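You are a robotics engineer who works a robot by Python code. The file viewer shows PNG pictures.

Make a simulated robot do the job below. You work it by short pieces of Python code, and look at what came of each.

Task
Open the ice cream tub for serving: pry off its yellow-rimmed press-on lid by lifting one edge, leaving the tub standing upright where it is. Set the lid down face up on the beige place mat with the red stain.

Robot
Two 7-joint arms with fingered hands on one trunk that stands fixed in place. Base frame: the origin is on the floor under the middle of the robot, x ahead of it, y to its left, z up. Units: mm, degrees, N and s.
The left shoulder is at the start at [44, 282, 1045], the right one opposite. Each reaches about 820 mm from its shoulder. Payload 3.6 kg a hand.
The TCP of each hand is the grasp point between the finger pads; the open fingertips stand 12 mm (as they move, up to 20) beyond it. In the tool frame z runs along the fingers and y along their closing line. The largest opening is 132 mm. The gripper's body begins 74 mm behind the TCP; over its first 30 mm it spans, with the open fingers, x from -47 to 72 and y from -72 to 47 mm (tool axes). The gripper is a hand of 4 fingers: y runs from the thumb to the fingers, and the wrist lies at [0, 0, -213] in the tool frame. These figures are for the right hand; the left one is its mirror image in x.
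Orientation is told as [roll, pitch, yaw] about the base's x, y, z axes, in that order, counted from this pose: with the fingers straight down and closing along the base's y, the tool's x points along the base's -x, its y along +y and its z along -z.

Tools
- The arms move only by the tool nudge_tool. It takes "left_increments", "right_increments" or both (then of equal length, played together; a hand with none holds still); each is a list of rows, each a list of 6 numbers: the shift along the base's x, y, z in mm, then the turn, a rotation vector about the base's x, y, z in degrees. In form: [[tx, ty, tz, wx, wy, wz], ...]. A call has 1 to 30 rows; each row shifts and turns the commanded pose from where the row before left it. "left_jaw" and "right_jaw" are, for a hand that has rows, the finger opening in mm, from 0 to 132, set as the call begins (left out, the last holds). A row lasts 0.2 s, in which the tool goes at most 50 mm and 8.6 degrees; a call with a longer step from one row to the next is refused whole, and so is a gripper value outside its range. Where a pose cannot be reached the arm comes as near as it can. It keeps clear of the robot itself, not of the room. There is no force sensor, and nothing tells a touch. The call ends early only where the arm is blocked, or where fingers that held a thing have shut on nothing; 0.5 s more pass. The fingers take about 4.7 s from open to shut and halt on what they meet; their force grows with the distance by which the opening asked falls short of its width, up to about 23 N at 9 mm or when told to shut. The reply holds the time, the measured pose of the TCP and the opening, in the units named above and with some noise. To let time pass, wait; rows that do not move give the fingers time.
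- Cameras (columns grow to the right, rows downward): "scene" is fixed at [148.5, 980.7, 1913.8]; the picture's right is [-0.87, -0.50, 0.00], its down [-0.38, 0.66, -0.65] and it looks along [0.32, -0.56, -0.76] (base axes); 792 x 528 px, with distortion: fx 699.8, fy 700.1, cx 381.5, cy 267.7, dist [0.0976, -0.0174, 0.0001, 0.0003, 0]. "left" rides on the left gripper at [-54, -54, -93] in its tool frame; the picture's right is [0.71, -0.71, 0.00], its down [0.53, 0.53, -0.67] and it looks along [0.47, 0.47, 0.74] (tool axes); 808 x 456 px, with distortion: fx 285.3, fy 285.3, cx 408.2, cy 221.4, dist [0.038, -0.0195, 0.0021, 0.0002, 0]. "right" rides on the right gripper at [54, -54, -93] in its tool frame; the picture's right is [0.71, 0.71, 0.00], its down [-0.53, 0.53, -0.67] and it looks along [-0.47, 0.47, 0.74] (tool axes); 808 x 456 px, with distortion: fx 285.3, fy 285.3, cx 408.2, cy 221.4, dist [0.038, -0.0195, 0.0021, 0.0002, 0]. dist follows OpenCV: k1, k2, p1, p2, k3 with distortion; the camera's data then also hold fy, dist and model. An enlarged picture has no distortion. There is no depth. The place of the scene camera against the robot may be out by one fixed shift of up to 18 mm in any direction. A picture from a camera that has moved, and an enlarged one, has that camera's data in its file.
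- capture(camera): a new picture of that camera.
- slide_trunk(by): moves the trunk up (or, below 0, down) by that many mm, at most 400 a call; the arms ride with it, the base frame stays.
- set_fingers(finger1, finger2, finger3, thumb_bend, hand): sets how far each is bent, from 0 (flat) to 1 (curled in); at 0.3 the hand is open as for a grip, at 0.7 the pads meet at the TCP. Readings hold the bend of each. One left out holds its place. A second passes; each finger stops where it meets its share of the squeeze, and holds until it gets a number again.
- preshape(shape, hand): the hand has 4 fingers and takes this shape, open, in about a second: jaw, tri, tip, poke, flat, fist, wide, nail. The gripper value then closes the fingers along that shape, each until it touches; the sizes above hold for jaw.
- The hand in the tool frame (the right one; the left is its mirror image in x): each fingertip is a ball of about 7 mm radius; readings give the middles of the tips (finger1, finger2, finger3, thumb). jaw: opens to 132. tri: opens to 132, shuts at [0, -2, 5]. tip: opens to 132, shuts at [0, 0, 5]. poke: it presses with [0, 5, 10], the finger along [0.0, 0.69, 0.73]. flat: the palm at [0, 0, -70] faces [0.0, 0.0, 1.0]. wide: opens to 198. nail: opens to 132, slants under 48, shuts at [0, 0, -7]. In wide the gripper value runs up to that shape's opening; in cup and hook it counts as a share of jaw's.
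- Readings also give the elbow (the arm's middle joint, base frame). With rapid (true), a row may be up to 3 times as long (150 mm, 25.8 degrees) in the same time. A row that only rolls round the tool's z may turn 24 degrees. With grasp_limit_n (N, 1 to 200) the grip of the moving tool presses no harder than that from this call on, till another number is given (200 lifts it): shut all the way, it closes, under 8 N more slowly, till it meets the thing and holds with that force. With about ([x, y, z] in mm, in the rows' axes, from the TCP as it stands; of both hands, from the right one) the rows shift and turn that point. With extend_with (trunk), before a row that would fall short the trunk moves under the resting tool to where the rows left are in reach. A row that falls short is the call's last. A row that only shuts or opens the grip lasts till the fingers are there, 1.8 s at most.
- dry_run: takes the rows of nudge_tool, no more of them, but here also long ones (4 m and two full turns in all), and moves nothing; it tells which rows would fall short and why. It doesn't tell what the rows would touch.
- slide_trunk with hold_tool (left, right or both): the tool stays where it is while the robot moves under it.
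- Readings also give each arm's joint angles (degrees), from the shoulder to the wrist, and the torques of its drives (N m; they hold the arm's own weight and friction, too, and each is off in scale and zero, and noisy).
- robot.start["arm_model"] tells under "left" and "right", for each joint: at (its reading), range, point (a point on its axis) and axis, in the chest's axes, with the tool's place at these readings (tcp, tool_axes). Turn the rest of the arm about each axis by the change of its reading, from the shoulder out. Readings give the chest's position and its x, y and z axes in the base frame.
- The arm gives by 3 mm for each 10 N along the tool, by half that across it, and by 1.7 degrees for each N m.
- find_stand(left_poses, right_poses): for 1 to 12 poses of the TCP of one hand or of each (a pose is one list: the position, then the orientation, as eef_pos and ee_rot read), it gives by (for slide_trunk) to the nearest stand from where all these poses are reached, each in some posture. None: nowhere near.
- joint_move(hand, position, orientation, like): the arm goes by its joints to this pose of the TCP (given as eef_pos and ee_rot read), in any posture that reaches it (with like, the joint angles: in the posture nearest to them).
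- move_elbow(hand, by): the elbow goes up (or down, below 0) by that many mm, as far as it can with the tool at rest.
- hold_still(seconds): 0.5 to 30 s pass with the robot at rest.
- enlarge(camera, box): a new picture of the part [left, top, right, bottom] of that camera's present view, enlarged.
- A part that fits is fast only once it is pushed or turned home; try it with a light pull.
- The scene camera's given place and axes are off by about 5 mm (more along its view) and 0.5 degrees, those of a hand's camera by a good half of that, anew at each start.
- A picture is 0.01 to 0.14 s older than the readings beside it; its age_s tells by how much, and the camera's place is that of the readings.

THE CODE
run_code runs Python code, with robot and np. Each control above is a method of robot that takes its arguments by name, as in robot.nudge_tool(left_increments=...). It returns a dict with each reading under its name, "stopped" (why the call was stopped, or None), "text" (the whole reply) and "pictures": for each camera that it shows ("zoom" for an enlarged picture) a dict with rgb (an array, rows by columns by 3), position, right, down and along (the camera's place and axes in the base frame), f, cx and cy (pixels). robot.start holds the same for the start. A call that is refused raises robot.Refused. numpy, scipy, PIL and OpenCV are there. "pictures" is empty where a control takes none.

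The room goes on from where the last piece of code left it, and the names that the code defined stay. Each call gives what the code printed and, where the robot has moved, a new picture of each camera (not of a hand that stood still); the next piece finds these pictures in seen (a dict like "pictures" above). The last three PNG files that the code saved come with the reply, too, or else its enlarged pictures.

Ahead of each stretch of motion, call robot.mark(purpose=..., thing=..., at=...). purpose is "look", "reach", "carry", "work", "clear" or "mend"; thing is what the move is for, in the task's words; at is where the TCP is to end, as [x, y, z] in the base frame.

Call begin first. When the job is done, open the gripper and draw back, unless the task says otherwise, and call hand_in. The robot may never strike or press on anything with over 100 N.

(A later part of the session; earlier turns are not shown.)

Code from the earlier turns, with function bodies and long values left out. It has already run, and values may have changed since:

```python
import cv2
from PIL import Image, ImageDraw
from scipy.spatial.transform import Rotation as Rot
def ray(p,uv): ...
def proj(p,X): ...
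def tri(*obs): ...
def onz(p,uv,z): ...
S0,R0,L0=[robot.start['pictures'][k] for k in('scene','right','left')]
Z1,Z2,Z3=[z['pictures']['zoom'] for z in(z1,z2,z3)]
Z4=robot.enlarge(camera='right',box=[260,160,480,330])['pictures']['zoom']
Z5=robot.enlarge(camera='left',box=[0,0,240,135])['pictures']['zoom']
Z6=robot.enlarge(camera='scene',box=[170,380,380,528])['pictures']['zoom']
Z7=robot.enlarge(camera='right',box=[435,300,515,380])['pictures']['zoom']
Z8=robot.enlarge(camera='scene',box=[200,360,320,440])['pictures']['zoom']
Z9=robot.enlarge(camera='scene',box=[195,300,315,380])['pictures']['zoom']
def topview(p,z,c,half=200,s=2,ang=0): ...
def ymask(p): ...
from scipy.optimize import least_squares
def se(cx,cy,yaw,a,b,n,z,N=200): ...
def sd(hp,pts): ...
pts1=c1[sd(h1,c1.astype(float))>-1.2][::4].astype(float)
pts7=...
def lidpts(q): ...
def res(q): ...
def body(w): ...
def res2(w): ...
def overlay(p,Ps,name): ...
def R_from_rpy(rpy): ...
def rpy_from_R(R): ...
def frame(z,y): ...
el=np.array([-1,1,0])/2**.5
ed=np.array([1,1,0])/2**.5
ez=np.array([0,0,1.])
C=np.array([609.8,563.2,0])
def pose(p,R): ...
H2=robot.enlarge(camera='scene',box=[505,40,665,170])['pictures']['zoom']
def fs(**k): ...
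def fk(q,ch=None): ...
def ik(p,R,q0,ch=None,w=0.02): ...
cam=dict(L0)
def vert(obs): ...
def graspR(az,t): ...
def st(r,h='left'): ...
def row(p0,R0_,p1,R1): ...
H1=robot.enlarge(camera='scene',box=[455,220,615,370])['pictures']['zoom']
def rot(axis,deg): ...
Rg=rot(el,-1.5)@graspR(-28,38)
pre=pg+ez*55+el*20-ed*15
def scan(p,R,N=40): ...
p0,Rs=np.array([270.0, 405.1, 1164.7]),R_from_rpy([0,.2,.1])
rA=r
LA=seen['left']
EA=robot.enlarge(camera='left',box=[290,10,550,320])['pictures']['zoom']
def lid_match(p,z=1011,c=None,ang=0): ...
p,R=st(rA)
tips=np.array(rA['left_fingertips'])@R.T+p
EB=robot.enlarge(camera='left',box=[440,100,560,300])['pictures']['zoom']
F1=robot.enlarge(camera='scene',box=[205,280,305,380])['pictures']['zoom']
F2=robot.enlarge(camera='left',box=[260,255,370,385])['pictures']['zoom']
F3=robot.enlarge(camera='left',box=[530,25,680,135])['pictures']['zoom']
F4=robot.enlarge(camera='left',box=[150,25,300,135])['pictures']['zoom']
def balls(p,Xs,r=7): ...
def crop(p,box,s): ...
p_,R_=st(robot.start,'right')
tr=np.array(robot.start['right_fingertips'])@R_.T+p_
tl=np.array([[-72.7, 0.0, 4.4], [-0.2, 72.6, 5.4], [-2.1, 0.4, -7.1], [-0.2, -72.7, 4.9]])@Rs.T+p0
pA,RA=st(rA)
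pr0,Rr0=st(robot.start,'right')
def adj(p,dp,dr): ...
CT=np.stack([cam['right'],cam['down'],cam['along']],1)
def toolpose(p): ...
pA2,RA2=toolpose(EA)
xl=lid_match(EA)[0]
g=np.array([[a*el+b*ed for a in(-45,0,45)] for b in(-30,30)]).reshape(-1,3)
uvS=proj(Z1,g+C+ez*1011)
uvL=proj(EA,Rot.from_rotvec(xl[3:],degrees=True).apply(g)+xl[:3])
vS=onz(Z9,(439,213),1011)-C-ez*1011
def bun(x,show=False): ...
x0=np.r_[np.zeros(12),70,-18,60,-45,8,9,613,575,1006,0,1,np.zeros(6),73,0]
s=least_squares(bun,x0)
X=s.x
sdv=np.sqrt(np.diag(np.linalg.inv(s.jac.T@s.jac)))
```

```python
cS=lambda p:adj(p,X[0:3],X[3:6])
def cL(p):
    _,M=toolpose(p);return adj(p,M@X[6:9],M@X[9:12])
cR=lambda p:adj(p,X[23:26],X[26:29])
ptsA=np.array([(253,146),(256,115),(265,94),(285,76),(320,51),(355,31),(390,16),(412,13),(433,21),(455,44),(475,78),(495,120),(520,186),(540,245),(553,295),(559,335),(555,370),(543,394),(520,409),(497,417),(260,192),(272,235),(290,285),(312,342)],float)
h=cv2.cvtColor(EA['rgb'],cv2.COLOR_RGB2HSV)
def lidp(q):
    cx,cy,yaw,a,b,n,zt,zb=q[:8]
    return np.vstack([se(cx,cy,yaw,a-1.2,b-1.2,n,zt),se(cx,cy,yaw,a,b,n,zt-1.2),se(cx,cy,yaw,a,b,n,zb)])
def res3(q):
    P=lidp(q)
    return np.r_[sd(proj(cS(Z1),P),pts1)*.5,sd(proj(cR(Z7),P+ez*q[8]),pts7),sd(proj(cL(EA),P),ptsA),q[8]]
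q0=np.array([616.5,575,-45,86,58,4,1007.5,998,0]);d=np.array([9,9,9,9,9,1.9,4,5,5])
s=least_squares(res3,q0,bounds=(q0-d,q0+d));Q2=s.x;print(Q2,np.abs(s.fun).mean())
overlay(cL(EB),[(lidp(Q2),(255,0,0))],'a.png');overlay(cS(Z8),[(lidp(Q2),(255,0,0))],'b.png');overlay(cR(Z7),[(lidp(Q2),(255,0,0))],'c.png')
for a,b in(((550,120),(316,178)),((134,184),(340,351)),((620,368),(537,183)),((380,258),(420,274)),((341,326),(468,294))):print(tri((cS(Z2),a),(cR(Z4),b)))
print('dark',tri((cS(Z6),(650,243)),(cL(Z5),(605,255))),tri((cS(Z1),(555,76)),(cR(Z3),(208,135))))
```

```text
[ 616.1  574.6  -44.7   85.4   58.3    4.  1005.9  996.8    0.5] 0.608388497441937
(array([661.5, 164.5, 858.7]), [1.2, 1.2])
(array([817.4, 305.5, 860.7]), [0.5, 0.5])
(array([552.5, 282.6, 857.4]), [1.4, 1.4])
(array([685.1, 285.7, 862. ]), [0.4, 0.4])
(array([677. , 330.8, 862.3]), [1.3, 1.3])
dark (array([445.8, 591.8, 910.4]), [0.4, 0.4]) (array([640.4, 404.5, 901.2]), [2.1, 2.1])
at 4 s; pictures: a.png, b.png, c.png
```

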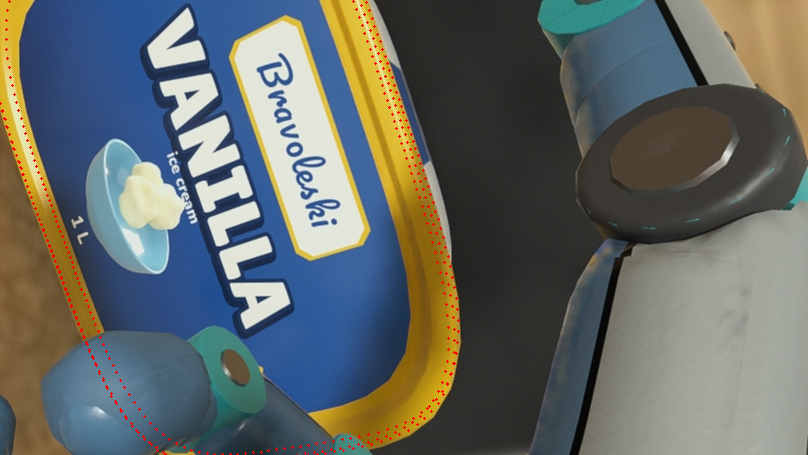

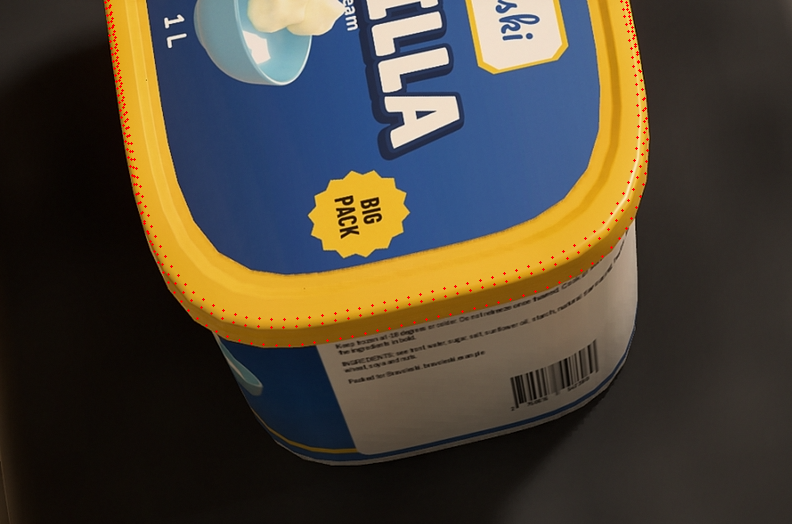

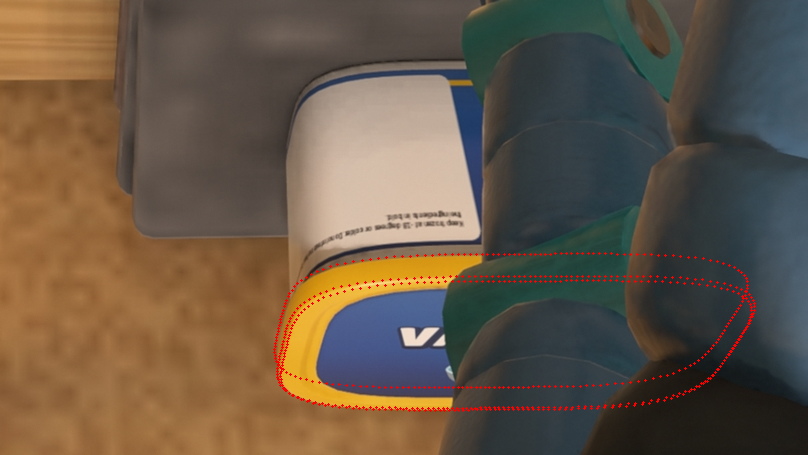

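```python
cl=adj(cam,X[6:9],X[9:12])
f3=[]
for uv,off in[((484,313),-7.2),((425,262),-7.1)]:
    o,v=ray(cl,uv);x=o+v*(off-o[1])/v[1];x[1]=0;f3.append(x)
print(f3)
for uv,off in[((619,164),-7.2),((589,91),-7.1)]:
    o,v=ray(cl,uv);print('thumb',o+v*(off-o[0])/v[0])
C2=np.array([616.3,575.2,0]);YAW=-44.7
el=np.array([-np.cos(np.radians(YAW)),-np.sin(np.radians(YAW)),0]);ed=np.cross(el,ez);print(el,ed)
from scipy.spatial import cKDTree
LP=np.vstack([se(C2[0],C2[1],YAW,85.4,58.3,4,z,800) for z in(997,999,1001,1003,1005.3)]+[se(C2[0],C2[1],YAW,85.4-k,58.3-k,4,1006.5,500) for k in np.arange(1.2,58,1.5)])
KT=cKDTree(LP)
def seg(*P):return np.vstack([np.linspace(a,b,15) for a,b in zip(P,P[1:])])
FG={'far':seg([0,37,-80],[0,59.6,-42.5],[0,70,-16],[0,73,4]),'thumb':seg([0,-37,-80],[0,-59.6,-42.5],[0,-70,-16],[0,-73,4]),'f3':seg([37,0,-80],*f3,[-17,0,-39])}
def clear(p,R):return {k:round(float(KT.query(v@R.T+p)[0].min()-7.3),1) for k,v in FG.items()}
def wd(p,R):return round(float(np.linalg.norm(p-213*R[:,2]-[44,282,1045])))
for s_,t_ in((13,46),(15,44),(15,46),(17,44),(17,46)):
    Rg2=rot(el,-1.5)@graspR(YAW+s_,t_);pg2=C2+ez*1001.5+ed*.5-Rg2[:,2]*4
    hinge=C2+ed*52+ez*1003
    Rp=rot(el,6)@Rg2;pp=hinge+rot(el,6)@(pg2-hinge)
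    Rm=rot(ez,80)@Rg2;pm=np.array([685,293,871.])-Rm[:,2]*4
    keys=[(pre,Rg),(pg2+ez*20,Rg2),(pg2,Rg2),(pp,Rp),(pg2+ez*35,Rg2),(pm+ez*130-[20,0,0],rot(ez,70)@Rg2),(pm,Rm)]
    print(s_,t_,clear(pg2,Rg2),[wd(*k) for k in keys])
    print(robot.dry_run(left_increments=[row(*a,*b) for a,b in zip(keys,keys[1:])])['text'])
```

```text
[array([ 27.1,   0. , -37.1]), array([ -2.4,   0. , -31.9])]
thumb [ -7.2 -60.1 -42.2]
thumb [ -7.1 -66.7 -15.7]
[-0.7  0.7  0. ] [ 0.7  0.7 -0. ]
13 46 {'far': 4.0, 'thumb': 5.0, 'f3': -3.5} [575, 588, 584, 601, 592, 519, 551]
every row is in reach
left fingertips at the last pose, as now bent (base frame): [[720.0, 330.0, 923.0], [631.0, 342.0, 872.0], [673.0, 278.0, 913.0], [740.0, 245.0, 868.0]]
15 44 {'far': 3.4, 'thumb': 4.4, 'f3': -1.9} [575, 586, 582, 600, 590, 528, 558]
every row is in reach
left fingertips at the last pose, as now bent (base frame): [[720.0, 333.0, 921.0], [629.0, 340.0, 872.0], [674.0, 279.0, 914.0], [742.0, 247.0, 868.0]]
15 46 {'far': 3.2, 'thumb': 4.4, 'f3': -3.6} [575, 583, 579, 597, 587, 523, 556]
every row is in reach
left fingertips at the last pose, as now bent (base frame): [[719.0, 331.0, 923.0], [629.0, 340.0, 872.0], [673.0, 277.0, 913.0], [742.0, 247.0, 868.0]]
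17 44 {'far': 2.6, 'thumb': 3.8, 'f3': -2.0} [575, 581, 577, 595, 585, 532, 563]
every row is in reach
left fingertips at the last pose, as now bent (base frame): [[718.0, 334.0, 921.0], [628.0, 338.0, 872.0], [675.0, 278.0, 914.0], [743.0, 249.0, 868.0]]
17 46 {'far': 2.4, 'thumb': 3.8, 'f3': -3.6} [575, 578, 574, 592, 582, 528, 560]
every row is in reach
left fingertips at the last pose, as now bent (base frame): [[717.0, 333.0, 923.0], [628.0, 338.0, 872.0], [674.0, 277.0, 913.0], [743.0, 249.0, 869.0]]
at 4 s; pictures: scene
```

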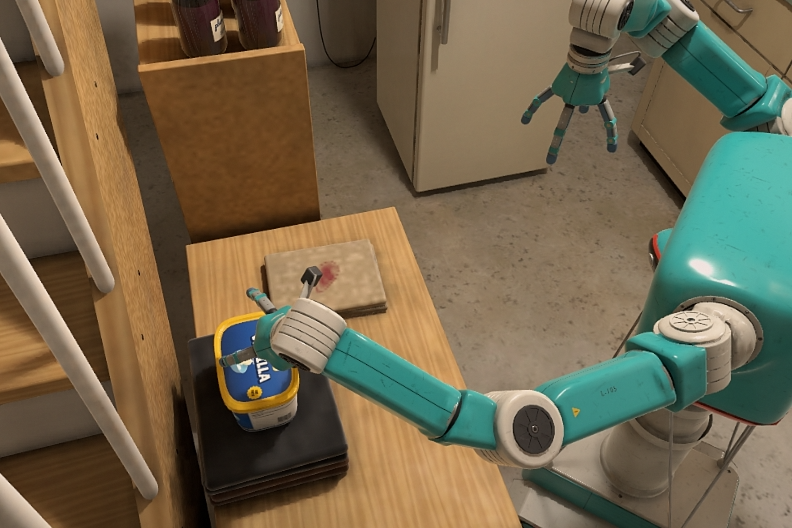

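```python
tips2=np.array(rA['left_fingertips'])@RA2.T+pA2
Image.fromarray(np.vstack([balls(cL(F2),tips2),balls(cL(F4),tips2)])).save('a.png')
Image.fromarray(np.vstack([balls(cS(H1),tl),balls(cS(H2),tr)])).save('b.png')
```

```text
at 4 s; pictures: a.png, b.png
```

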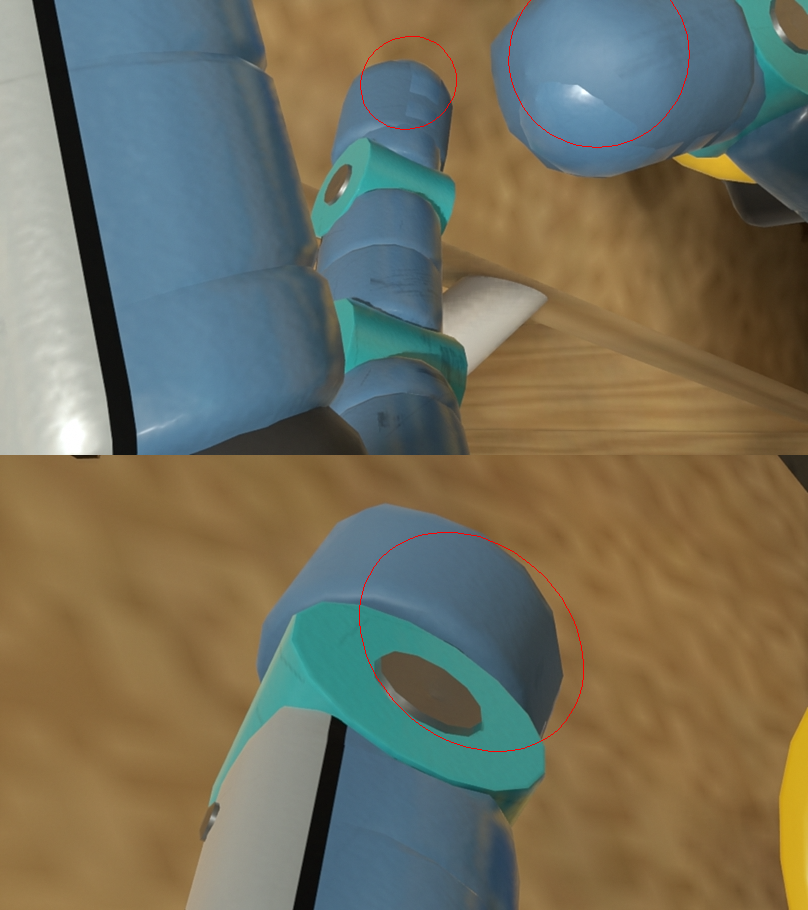

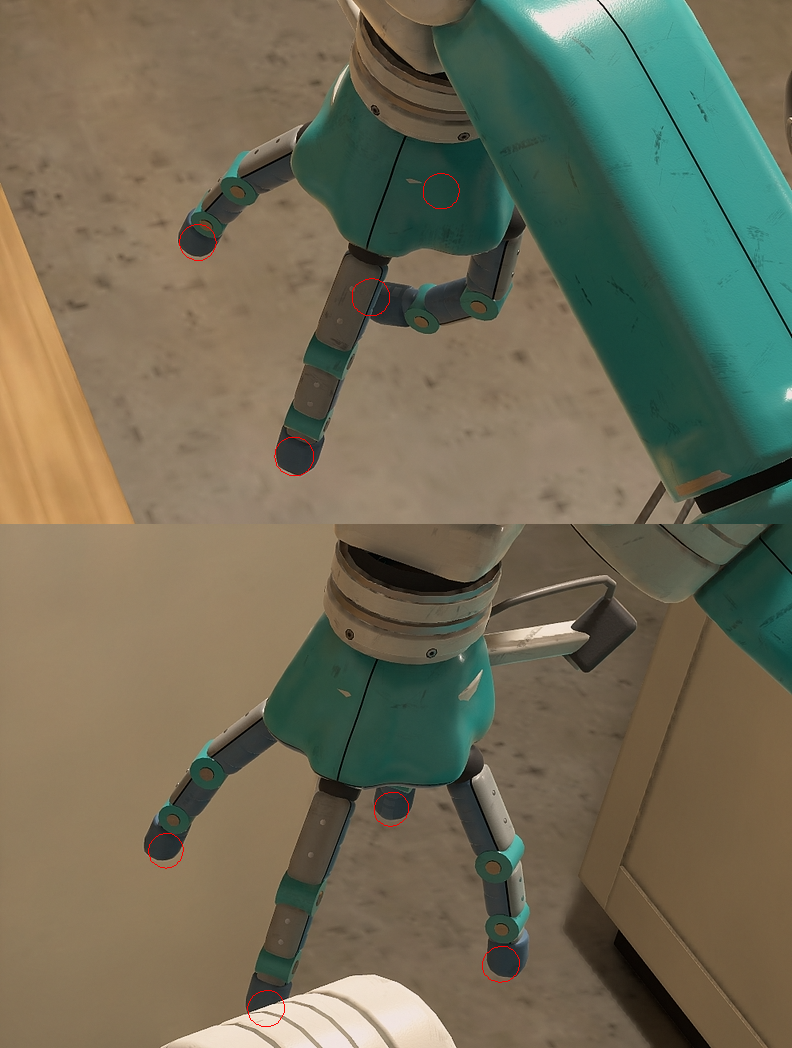

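```python
from scipy.special import comb
cmd=[pre.copy(),Rg.copy()]
def bez(P,Rs_,n,ease=True):
    P=np.array(P,float);k=len(P)-1
    W=np.array([Rot.from_matrix(R@Rs_[0].T).as_rotvec() for R in Rs_])
    out=[]
    for i in range(1,n+1):
        u=i/n
        if ease:u=u*u*(3-2*u)
        b=np.array([comb(k,j)*u**j*(1-u)**(k-j) for j in range(k+1)])
        out.append((b@P,Rot.from_rotvec(b@W).as_matrix()@Rs_[0]))
    return out
def rows_of(path):
    ks=[tuple(cmd)]+list(path);return [row(*a,*b) for a,b in zip(ks,ks[1:])]
def show(r):
    print({k:v for k,v in r.items() if k.startswith('left_') or k in('stopped','time_s','chest position')})
def go(path,**k):
    r=robot.nudge_tool(left_increments=rows_of(path),**k);cmd[0],cmd[1]=path[-1][0].copy(),path[-1][1].copy()
    show(r);print('cmd',cmd[0],rpy_from_R(cmd[1]));return r
Rg2=rot(el,-1.0)@graspR(YAW+16,42);pg2=C2+ez*1001.5+ed*.5-Rg2[:,2]*4
print(clear(pg2,Rg2),wd(pg2,Rg2))
robot.mark(purpose='reach',thing='yellow-rimmed lid of the ice cream tub',at=[float(x) for x in pg2.round()])
rB=go(bez([cmd[0],pg2+ez*38,pg2+ez*13],[cmd[1],Rg2,Rg2],6))
```

```text
{'far': 3.0, 'thumb': 4.1, 'f3': -0.1} 584
{'stopped': None, 'time_s': 6.1, 'left_eef_pos': [614.9, 576.4, 1014.7], 'left_ee_rot': [1.2, -42.1, -29.4], 'left_width': 88.0, 'left_shape': 'fingers', 'left_bend': [0.3, 0.3, 1.0, 0.32], 'left_fingertips': [[-72.7, 0.0, 4.4], [-0.2, 72.6, 5.4], [-17.4, 0.0, -39.5], [-0.2, -72.7, 4.9]], 'left_joint angles': [68.9, 73.6, -27.0, 45.0, -84.4, 81.8, -133.4], 'left_joint torques': [12.69, 8.37, 3.68, 1.65, 0.31, -0.31, -0.05], 'left_elbow': [237.7, 530.3, 1076.7], 'chest position': [18.2, 0.4, 1044.9]}
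cmd [ 614.3  576.8 1017.5] [  1.3 -42.3 -29.6]
at 6 s; pictures: scene, left
```

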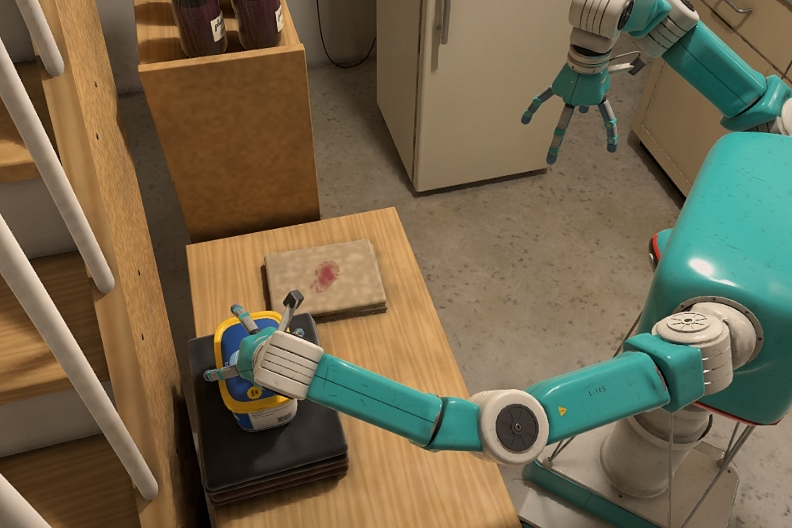

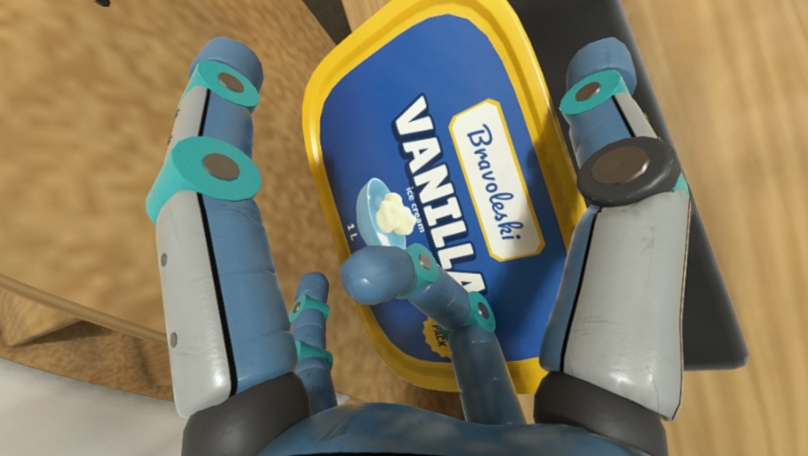

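```python
LB=seen['left']
pB,RB=toolpose(LB);print(pB,rpy_from_R(RB))
x=lid_match(cL(LB),1005,C2[:2]);print(x, 'lid rel tcp',x[0][:3]-pB)
for i in range(3):
    c_=robot.capture(camera='left')['pictures']['left'];a,b=toolpose(c_);print(a,rpy_from_R(b))
tp=np.array([[0,72.6,3],[0,-72.7,3]])@RB.T+pB-x[0][:3];print(tp@np.stack([el,ed,ez],1))
SZ=robot.enlarge(camera='scene',box=[170,290,350,450])['pictures']['zoom']
```

```text
[ 613.7  575.2 1016.1] [  1.1 -42.  -29.2]
(array([ 616.3,  575. , 1004.1,    0.2,   -0.4,    0.4]), np.int64(113), np.float64(0.192563182208235)) lid rel tcp [  2.7  -0.2 -12.1]
[ 613.7  575.2 1016.1] [  1.1 -42.  -29.2]
[ 613.7  575.2 1016.1] [  1.1 -42.  -29.2]
[ 613.7  575.2 1016.1] [  1.1 -42.  -29.2]
[[ 20.3  68.6  10.9]
 [-20.1 -70.9   8.8]]
at 6 s; pictures: 164_zoom.png
```

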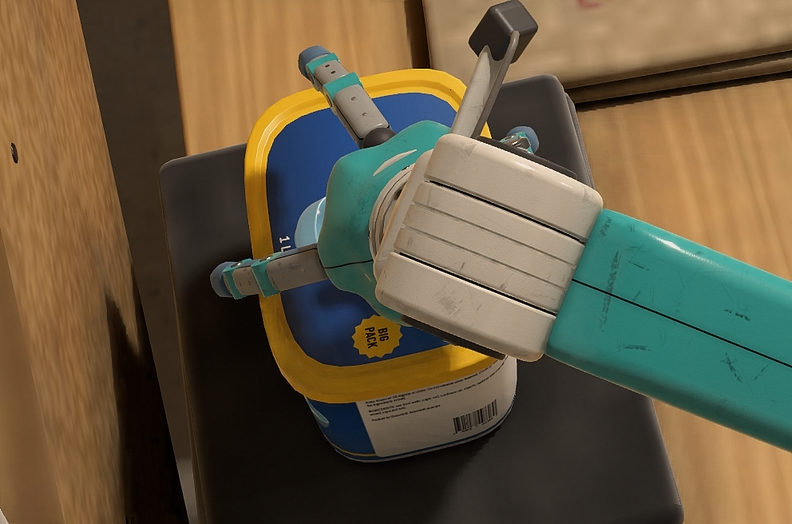

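```python
pG=cmd[0]+ed*1.4-ez*11.9
rC=go(bez([cmd[0],cmd[0]+ed*1.4-ez*4,pG],[Rg2]*3,3))
r=robot.set_fingers(finger2=0.45,thumb_bend=0.45,hand='left');show(r)
LC=robot.capture(camera='left')['pictures']['left']
pC,RC=toolpose(LC);print(pC,rpy_from_R(RC));print(lid_match(cL(LC),1004,C2[:2]))
SZ=robot.enlarge(camera='scene',box=[170,290,350,450])['pictures']['zoom']
RZ=robot.enlarge(camera='right',box=[435,300,515,380])['pictures']['zoom']
```

```text
{'stopped': None, 'time_s': 7.0, 'left_eef_pos': [614.6, 578.1, 1005.1], 'left_ee_rot': [1.2, -42.1, -29.4], 'left_width': 88.0, 'left_shape': 'fingers', 'left_bend': [0.3, 0.3, 1.0, 0.32], 'left_fingertips': [[-72.7, 0.0, 4.4], [-0.2, 72.6, 5.4], [-17.4, 0.0, -39.5], [-0.2, -72.7, 4.9]], 'left_joint angles': [66.9, 73.7, -26.7, 45.9, -83.7, 80.6, -133.6], 'left_joint torques': [11.86, 8.9, 4.07, 2.08, 0.36, -0.36, -0.03], 'left_elbow': [238.5, 535.6, 1067.5], 'chest position': [18.2, 0.5, 1044.9]}
cmd [ 615.3  577.8 1005.6] [  1.3 -42.3 -29.6]
{'stopped': None, 'time_s': 8.0, 'left_eef_pos': [614.7, 576.8, 1005.1], 'left_ee_rot': [1.3, -42.0, -29.6], 'left_width': 81.4, 'left_shape': 'fingers', 'left_bend': [0.3, 0.32, 1.0, 0.39], 'left_fingertips': [[-72.7, 0.0, 4.4], [0.0, 70.1, 5.8], [-17.4, 0.0, -39.5], [0.9, -63.0, 5.1]], 'left_joint angles': [66.8, 73.7, -26.7, 46.0, -83.8, 80.5, -133.6], 'left_joint torques': [11.37, 9.94, 3.93, 1.43, -0.07, -0.58, 0.05], 'left_elbow': [234.8, 534.2, 1069.2], 'chest position': [18.1, 0.2, 1044.9]}
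[ 613.8  576.8 1005.4] [  1.3 -42.1 -29.6]
(array([ 617.7,  578.3, 1004.4,    0.2,   -0.4,    1.1]), np.int64(117), np.float64(0.18136066978479867))
at 8 s; pictures: scene, left, 168_zoom.png, 169_zoom.png
```

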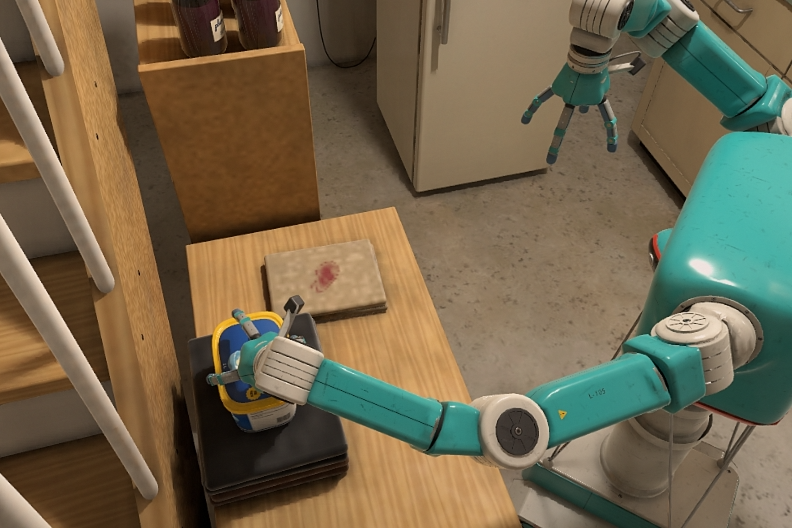

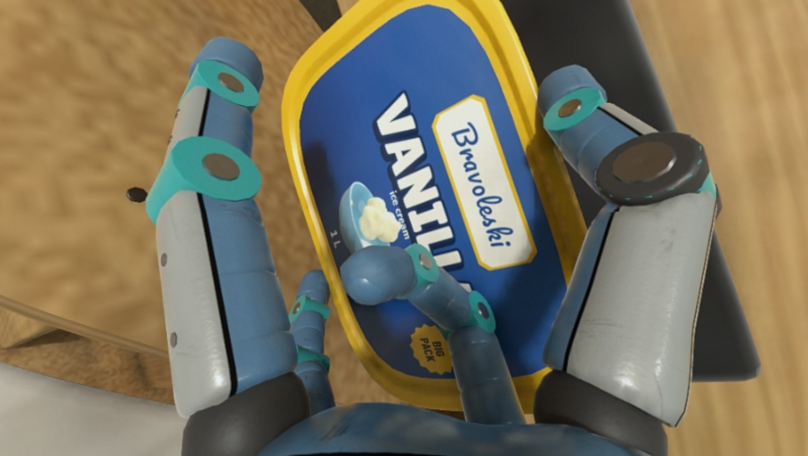

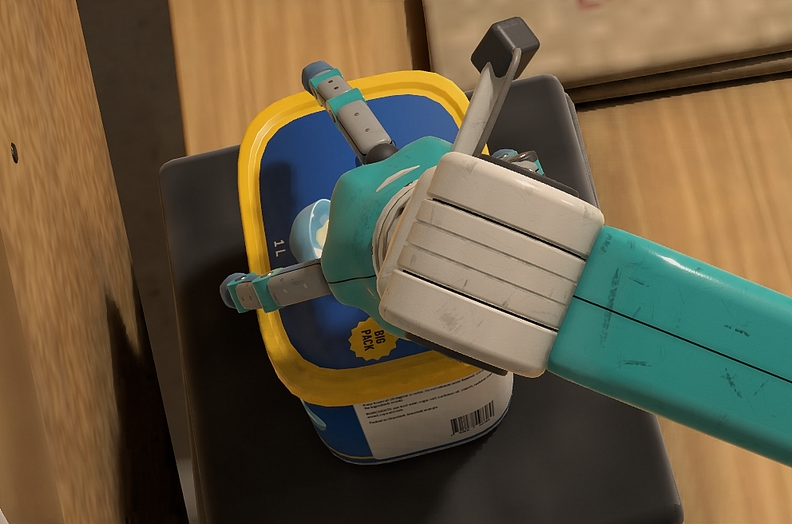

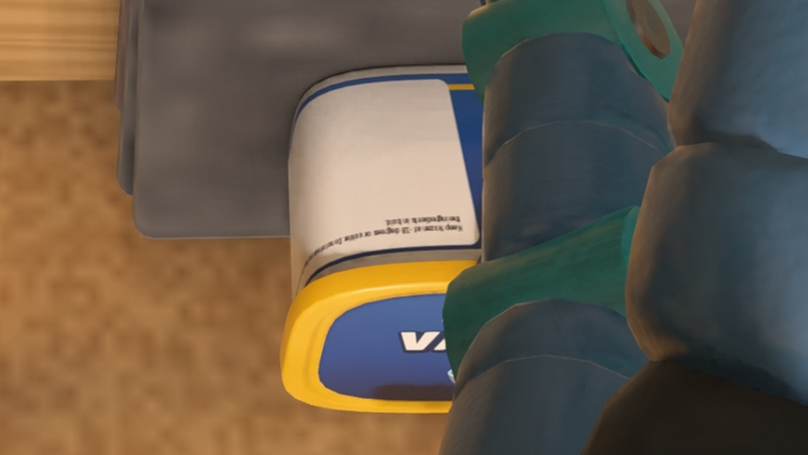

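```python
C3=np.array([617.7,578.3,0]);hinge=C3+ed*46+ez*1002
def pry(a,press):
    M=rot(el,a);return (hinge+M@(pG-hinge)-ez*press,M@Rg2)
path=[pry(0.3,.6),pry(1,1),pry(2,1),pry(3,1),pry(4,1),pry(5,1)]
print(wd(*path[-1]));d=robot.dry_run(left_increments=rows_of(path))['text'];print(d)
if d.startswith('every'):
    robot.mark(purpose='work',thing='yellow-rimmed lid: pry it off by lifting one edge',at=[float(x) for x in path[-1][0].round()])
    rD=go(path)
    LD=robot.capture(camera='left')['pictures']['left']
    pD,RD=toolpose(LD);print(pD,rpy_from_R(RD));print(lid_match(cL(LD),1008,C3[:2]))
    SZ=robot.enlarge(camera='scene',box=[170,290,350,450])['pictures']['zoom']
    RZ=robot.enlarge(camera='right',box=[435,300,515,380])['pictures']['zoom']
```

```text
601
every row is in reach
left fingertips at the last pose, as now bent (base frame): [[668.0, 553.0, 1053.0], [652.0, 638.0, 1000.0], [606.0, 587.0, 1049.0], [588.0, 521.0, 1009.0]]
{'stopped': None, 'time_s': 9.7, 'left_eef_pos': [615.9, 579.2, 1008.9], 'left_ee_rot': [-4.8, -40.8, -25.2], 'left_width': 77.6, 'left_shape': 'fingers', 'left_bend': [0.3, 0.34, 1.0, 0.41], 'left_fingertips': [[-72.7, 0.0, 4.4], [0.4, 65.8, 6.1], [-17.4, 0.0, -39.5], [-0.1, -57.3, 5.9]], 'left_joint angles': [73.9, 70.6, -28.8, 35.1, -84.9, 85.9, -136.2], 'left_joint torques': [12.39, 5.45, 2.6, 2.61, 0.69, 0.35, 0.05], 'left_elbow': [256.0, 517.6, 1083.7], 'chest position': [18.2, 0.6, 1044.9]}
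cmd [ 615.6  578.1 1008.7] [ -5.1 -40.8 -25.3]
[ 614.9  578.4 1010. ] [ -4.8 -40.9 -25.2]
(array([ 618.2,  576.3, 1004.4,    0.4,   -0.6,    2.9]), np.int64(107), np.float64(0.1845933511839013))
at 10 s; pictures: scene, left, 174_zoom.png, 175_zoom.png
```

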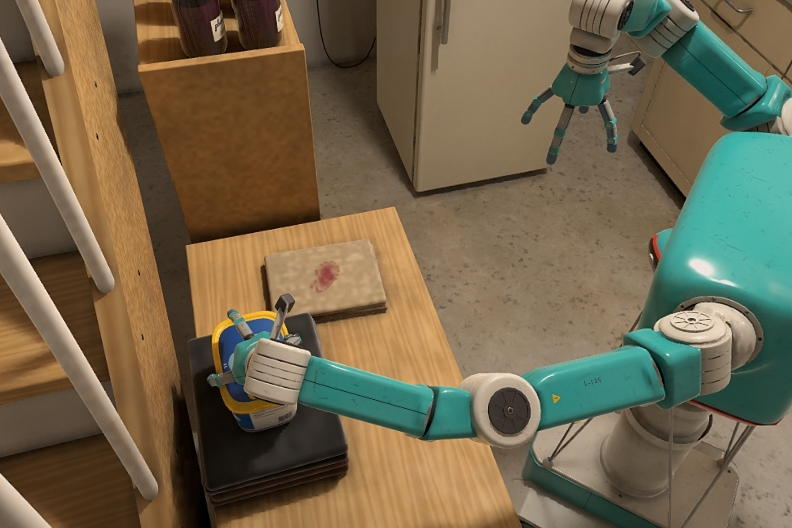

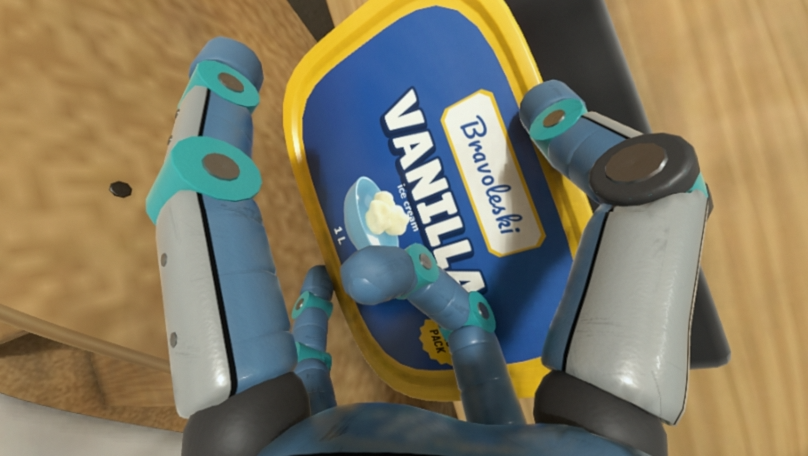

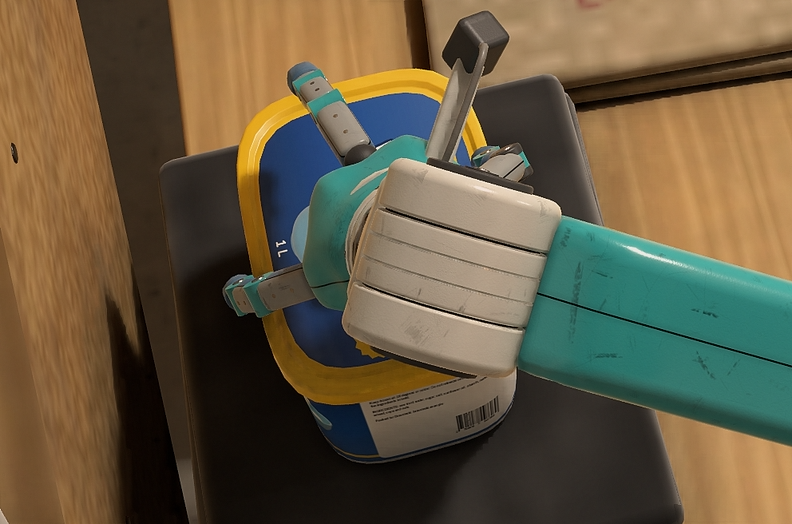

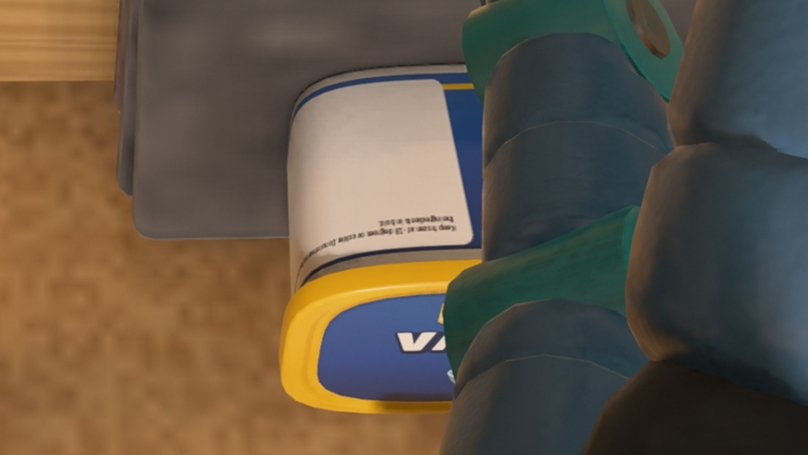

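```python
def rel(tipsT,p,R,x):
    M=rot(ez,x[5]-.3);B=np.stack([M@el,M@ed,ez],1)
    return (np.array(tipsT)@R.T+p-[x[0],x[1],0])@B
xC=lid_match(cL(LC),1004,C2[:2])[0];xD=lid_match(cL(LD),1004,C2[:2])[0]
print(rel([[0.0,70.1,5.8],[0.9,-63.0,5.1]],pC,RC,xC))
print(rel([[0.4,65.8,6.1],[-0.1,-57.3,5.9]],pD,RD,xD))
G1=robot.enlarge(camera='left',box=[480,50,660,210])['pictures']['zoom']
G2=robot.enlarge(camera='left',box=[270,230,390,350])['pictures']['zoom']
G3=robot.enlarge(camera='scene',box=[195,350,275,410])['pictures']['zoom']
tD=np.array(rD['left_fingertips'])@RD.T+pD
Image.fromarray(np.vstack([balls(cL(G1),tD),balls(cL(G2),tD)])).save('a.png')
Image.fromarray(balls(cS(G3),tD)).save('b.png')
Image.fromarray(robot.capture(camera='right')['pictures']['right']['rgb']).save('c.png')
```

```text
[[  16.3   64.9 1002.4]
 [ -17.4  -63.8 1000. ]]
[[  15.7   63.8 1001. ]
 [ -13.7  -55.5 1009.2]]
at 10 s; pictures: a.png, b.png, c.png
```

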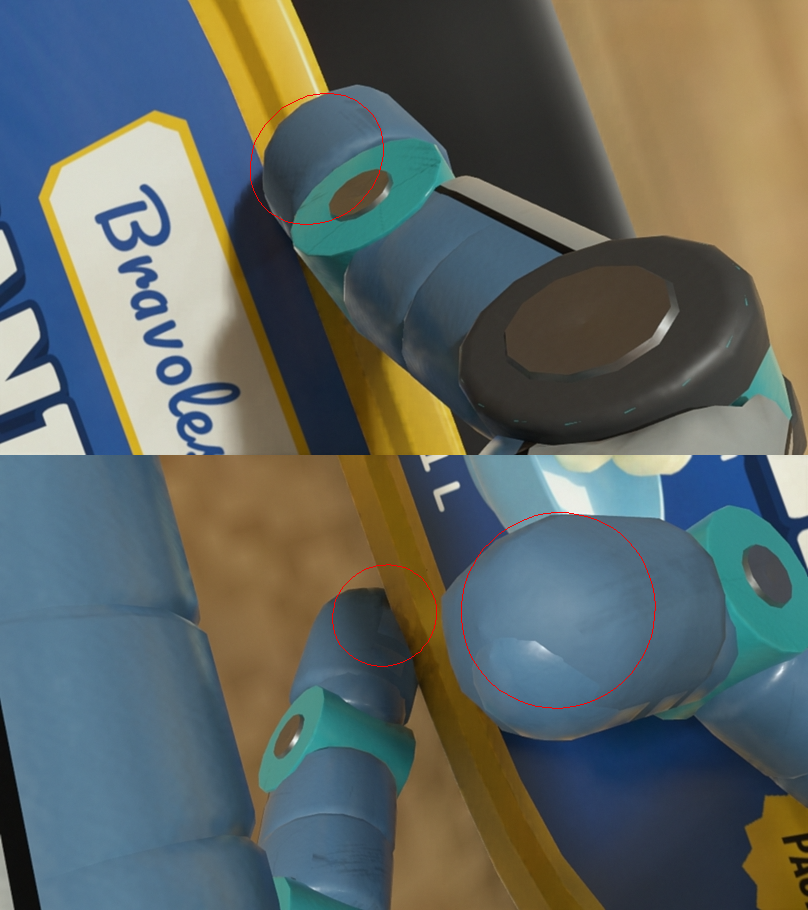

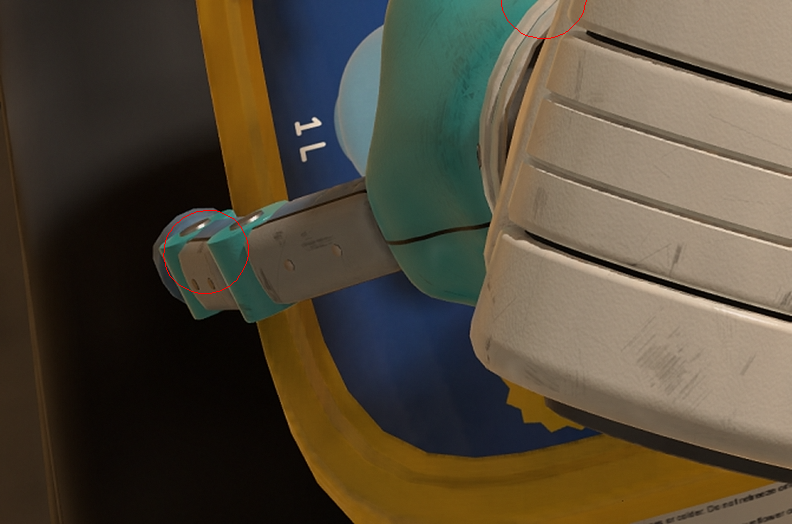

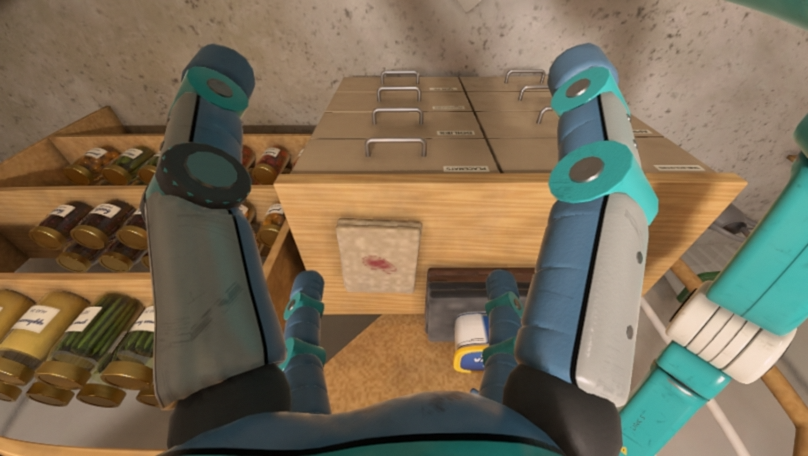

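```python
YAW=-44.7+xD[5]-.3;C3=np.array([xD[0],xD[1],0])
el=np.array([-np.cos(np.radians(YAW)),-np.sin(np.radians(YAW)),0]);ed=np.cross(el,ez)
LP=np.vstack([se(C3[0],C3[1],YAW,85.4,58.3,4,z,800) for z in(996.5,999,1001,1003,1004.8)]+[se(C3[0],C3[1],YAW,85.4-k,58.3-k,4,1006,500) for k in np.arange(1.2,58,1.5)])
KT=cKDTree(LP)
FG={'far':seg([0,37,-80],[0,59.6,-42.5],[0,70,-16],[0,73.5,.5]),'thumb':seg([0,-37,-80],[0,-59.6,-42.5],[0,-67,-16],[0,-73.5,.5]),'f3':seg([37,0,-80],*f3,[-17,0,-39])}
Rg3=rot(el,-2.7)@graspR(YAW+17,35.5);pg3=C3+ez*998.2-Rg3[:,2]*1.5
print(clear(pg3,Rg3),wd(pg3,Rg3))
bias=np.array([1.0,.8,.3])
pG=pg3+bias
robot.mark(purpose='mend',thing='yellow-rimmed lid: grip its rim lower',at=[float(x) for x in pg3.round()])
r=robot.set_fingers(finger2=0.3,thumb_bend=0.3,hand='left');show(r)
rE=go(bez([cmd[0],pG],[cmd[1],Rg3],5))
def look(z=1004,c=None,ang=0,pics=True):
    L=robot.capture(camera='left')['pictures']['left']
    p,R=toolpose(L);x=lid_match(cL(L),z,C3[:2] if c is None else c,ang);print('tcp',p,rpy_from_R(R),'lid',x)
    if pics:
        robot.enlarge(camera='scene',box=[170,290,350,450]);robot.enlarge(camera='right',box=[435,300,515,380])
    return L,p,R,x[0]
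LE,pE,RE,xE=look()
print(clear(pE,RE))
```

```text
{'far': 2.1, 'thumb': 2.8, 'f3': -0.0} 583
{'stopped': None, 'time_s': 11.0, 'left_eef_pos': [615.2, 578.2, 1007.7], 'left_ee_rot': [-4.9, -40.7, -25.4], 'left_width': 91.3, 'left_shape': 'fingers', 'left_bend': [0.3, 0.31, 1.0, 0.31], 'left_fingertips': [[-72.7, 0.0, 4.4], [-1.0, 71.1, 6.4], [-17.4, 0.0, -39.5], [-0.1, -77.0, 2.7]], 'left_joint angles': [73.8, 70.5, -28.8, 35.3, -84.8, 85.9, -136.2], 'left_joint torques': [12.26, 7.57, 3.13, 2.46, 0.38, -0.29, 0.05], 'left_elbow': [257.1, 520.0, 1082.7], 'chest position': [18.1, 0.5, 1044.9]}
{'stopped': None, 'time_s': 12.2, 'left_eef_pos': [618.2, 576.3, 999.5], 'left_ee_rot': [3.1, -36.2, -27.1], 'left_width': 89.2, 'left_shape': 'fingers', 'left_bend': [0.3, 0.3, 1.0, 0.32], 'left_fingertips': [[-72.7, 0.0, 4.4], [0.6, 71.5, 4.8], [-17.4, 0.0, -39.5], [-0.3, -74.8, 4.7]], 'left_joint angles': [70.3, 72.8, -31.3, 46.4, -89.2, 81.4, -128.4], 'left_joint torques': [11.62, 8.1, 3.44, 1.7, 0.14, -0.38, -0.05], 'left_elbow': [246.8, 527.1, 1074.9], 'chest position': [18.1, 0.4, 1044.9]}
cmd [618.3 577.5 999.7] [  3.2 -36.2 -27. ]
tcp [618.3 576.4 999.5] [  3.1 -36.4 -27. ] lid (array([ 618. ,  576. , 1004.1,    0.4,   -0.6,    2.8]), np.int64(110), np.float64(0.20575085976264013))
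{'far': 2.5, 'thumb': 2.4, 'f3': -0.1}
at 12 s; pictures: scene, left, 184_zoom.png, 185_zoom.png
```

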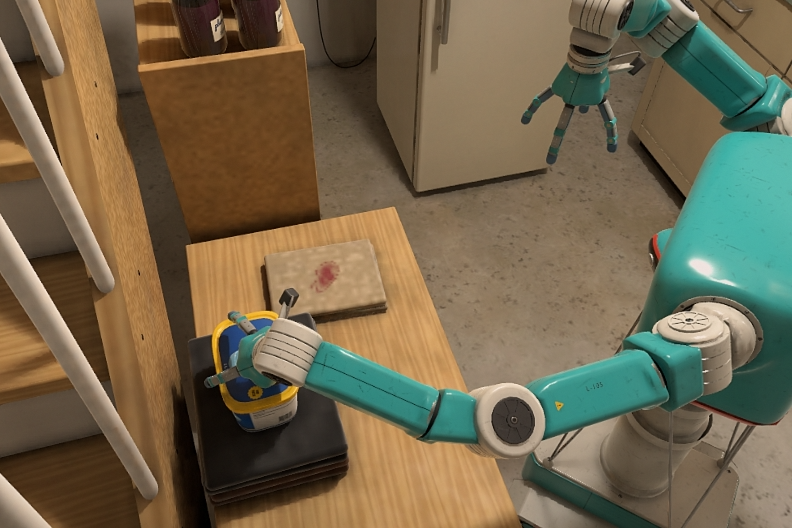

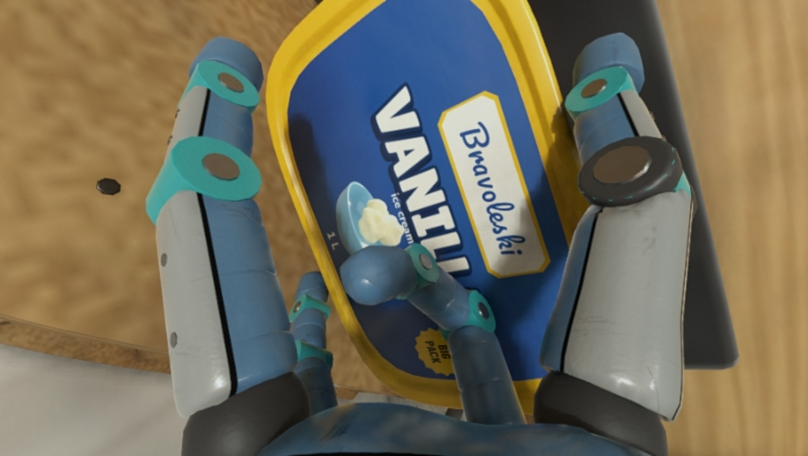

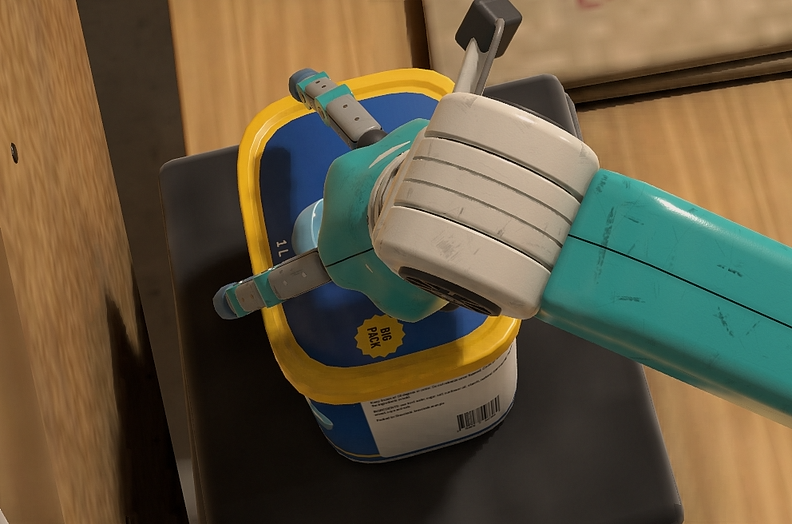

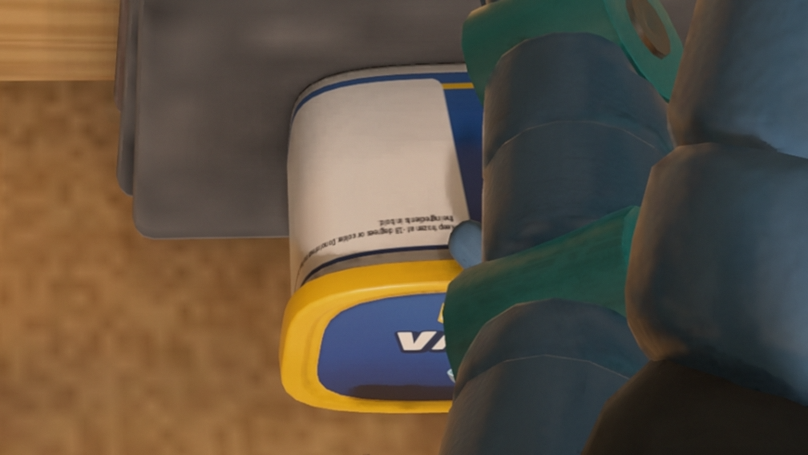

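```python
r=robot.set_fingers(finger2=0.65,thumb_bend=0.65,hand='left');show(r)
r=robot.hold_still(seconds=0.8);show(r);rF=r
LF,pF,RF,xF=look()
print(rel(np.array(r['left_fingertips'])[[1,3]],pF,RF,xF-[0,0,0,0,0,2.6]))
```

```text
{'stopped': None, 'time_s': 13.5, 'left_eef_pos': [618.9, 574.7, 1000.5], 'left_ee_rot': [3.7, -36.4, -27.7], 'left_width': 71.7, 'left_shape': 'fingers', 'left_bend': [0.3, 0.21, 1.0, 0.52], 'left_fingertips': [[-72.7, 0.0, 4.4], [0.2, 82.0, 0.4], [-17.4, 0.0, -39.5], [-0.4, -48.1, 9.3]], 'left_joint angles': [70.2, 72.9, -31.2, 46.9, -89.2, 81.2, -128.5], 'left_joint torques': [9.91, 9.07, 2.82, 0.25, -0.58, 0.02, 0.2], 'left_elbow': [242.8, 529.3, 1074.9], 'chest position': [17.6, 0.0, 1044.5]}
{'stopped': None, 'time_s': 14.4, 'left_eef_pos': [618.1, 575.2, 1003.7], 'left_ee_rot': [4.3, -36.2, -27.9], 'left_width': 67.6, 'left_shape': 'fingers', 'left_bend': [0.3, 0.24, 1.0, 0.56], 'left_fingertips': [[-72.7, 0.0, 4.4], [-0.1, 79.3, 1.1], [-18.1, 0.3, -38.6], [-0.2, -39.4, 9.1]], 'left_joint angles': [70.5, 73.1, -31.5, 47.2, -89.7, 81.3, -128.2], 'left_joint torques': [8.23, 7.25, 1.52, -0.82, -0.73, 0.16, 0.25], 'left_elbow': [245.2, 526.2, 1079.2], 'chest position': [17.2, -0.3, 1044.5]}
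tcp [ 617.5  575.6 1004.9] [  4.3 -36.3 -27.9] lid (array([ 626.9,  598.9, 1008.4,   -3.5,    1.5,    8.7]), np.int64(69), np.float64(0.21296866035004025))
[[   8.2   53.6 1008.9]
 [ -19.2  -61.4  995.3]]
at 14 s; pictures: scene, left, 190_zoom.png, 191_zoom.png
```

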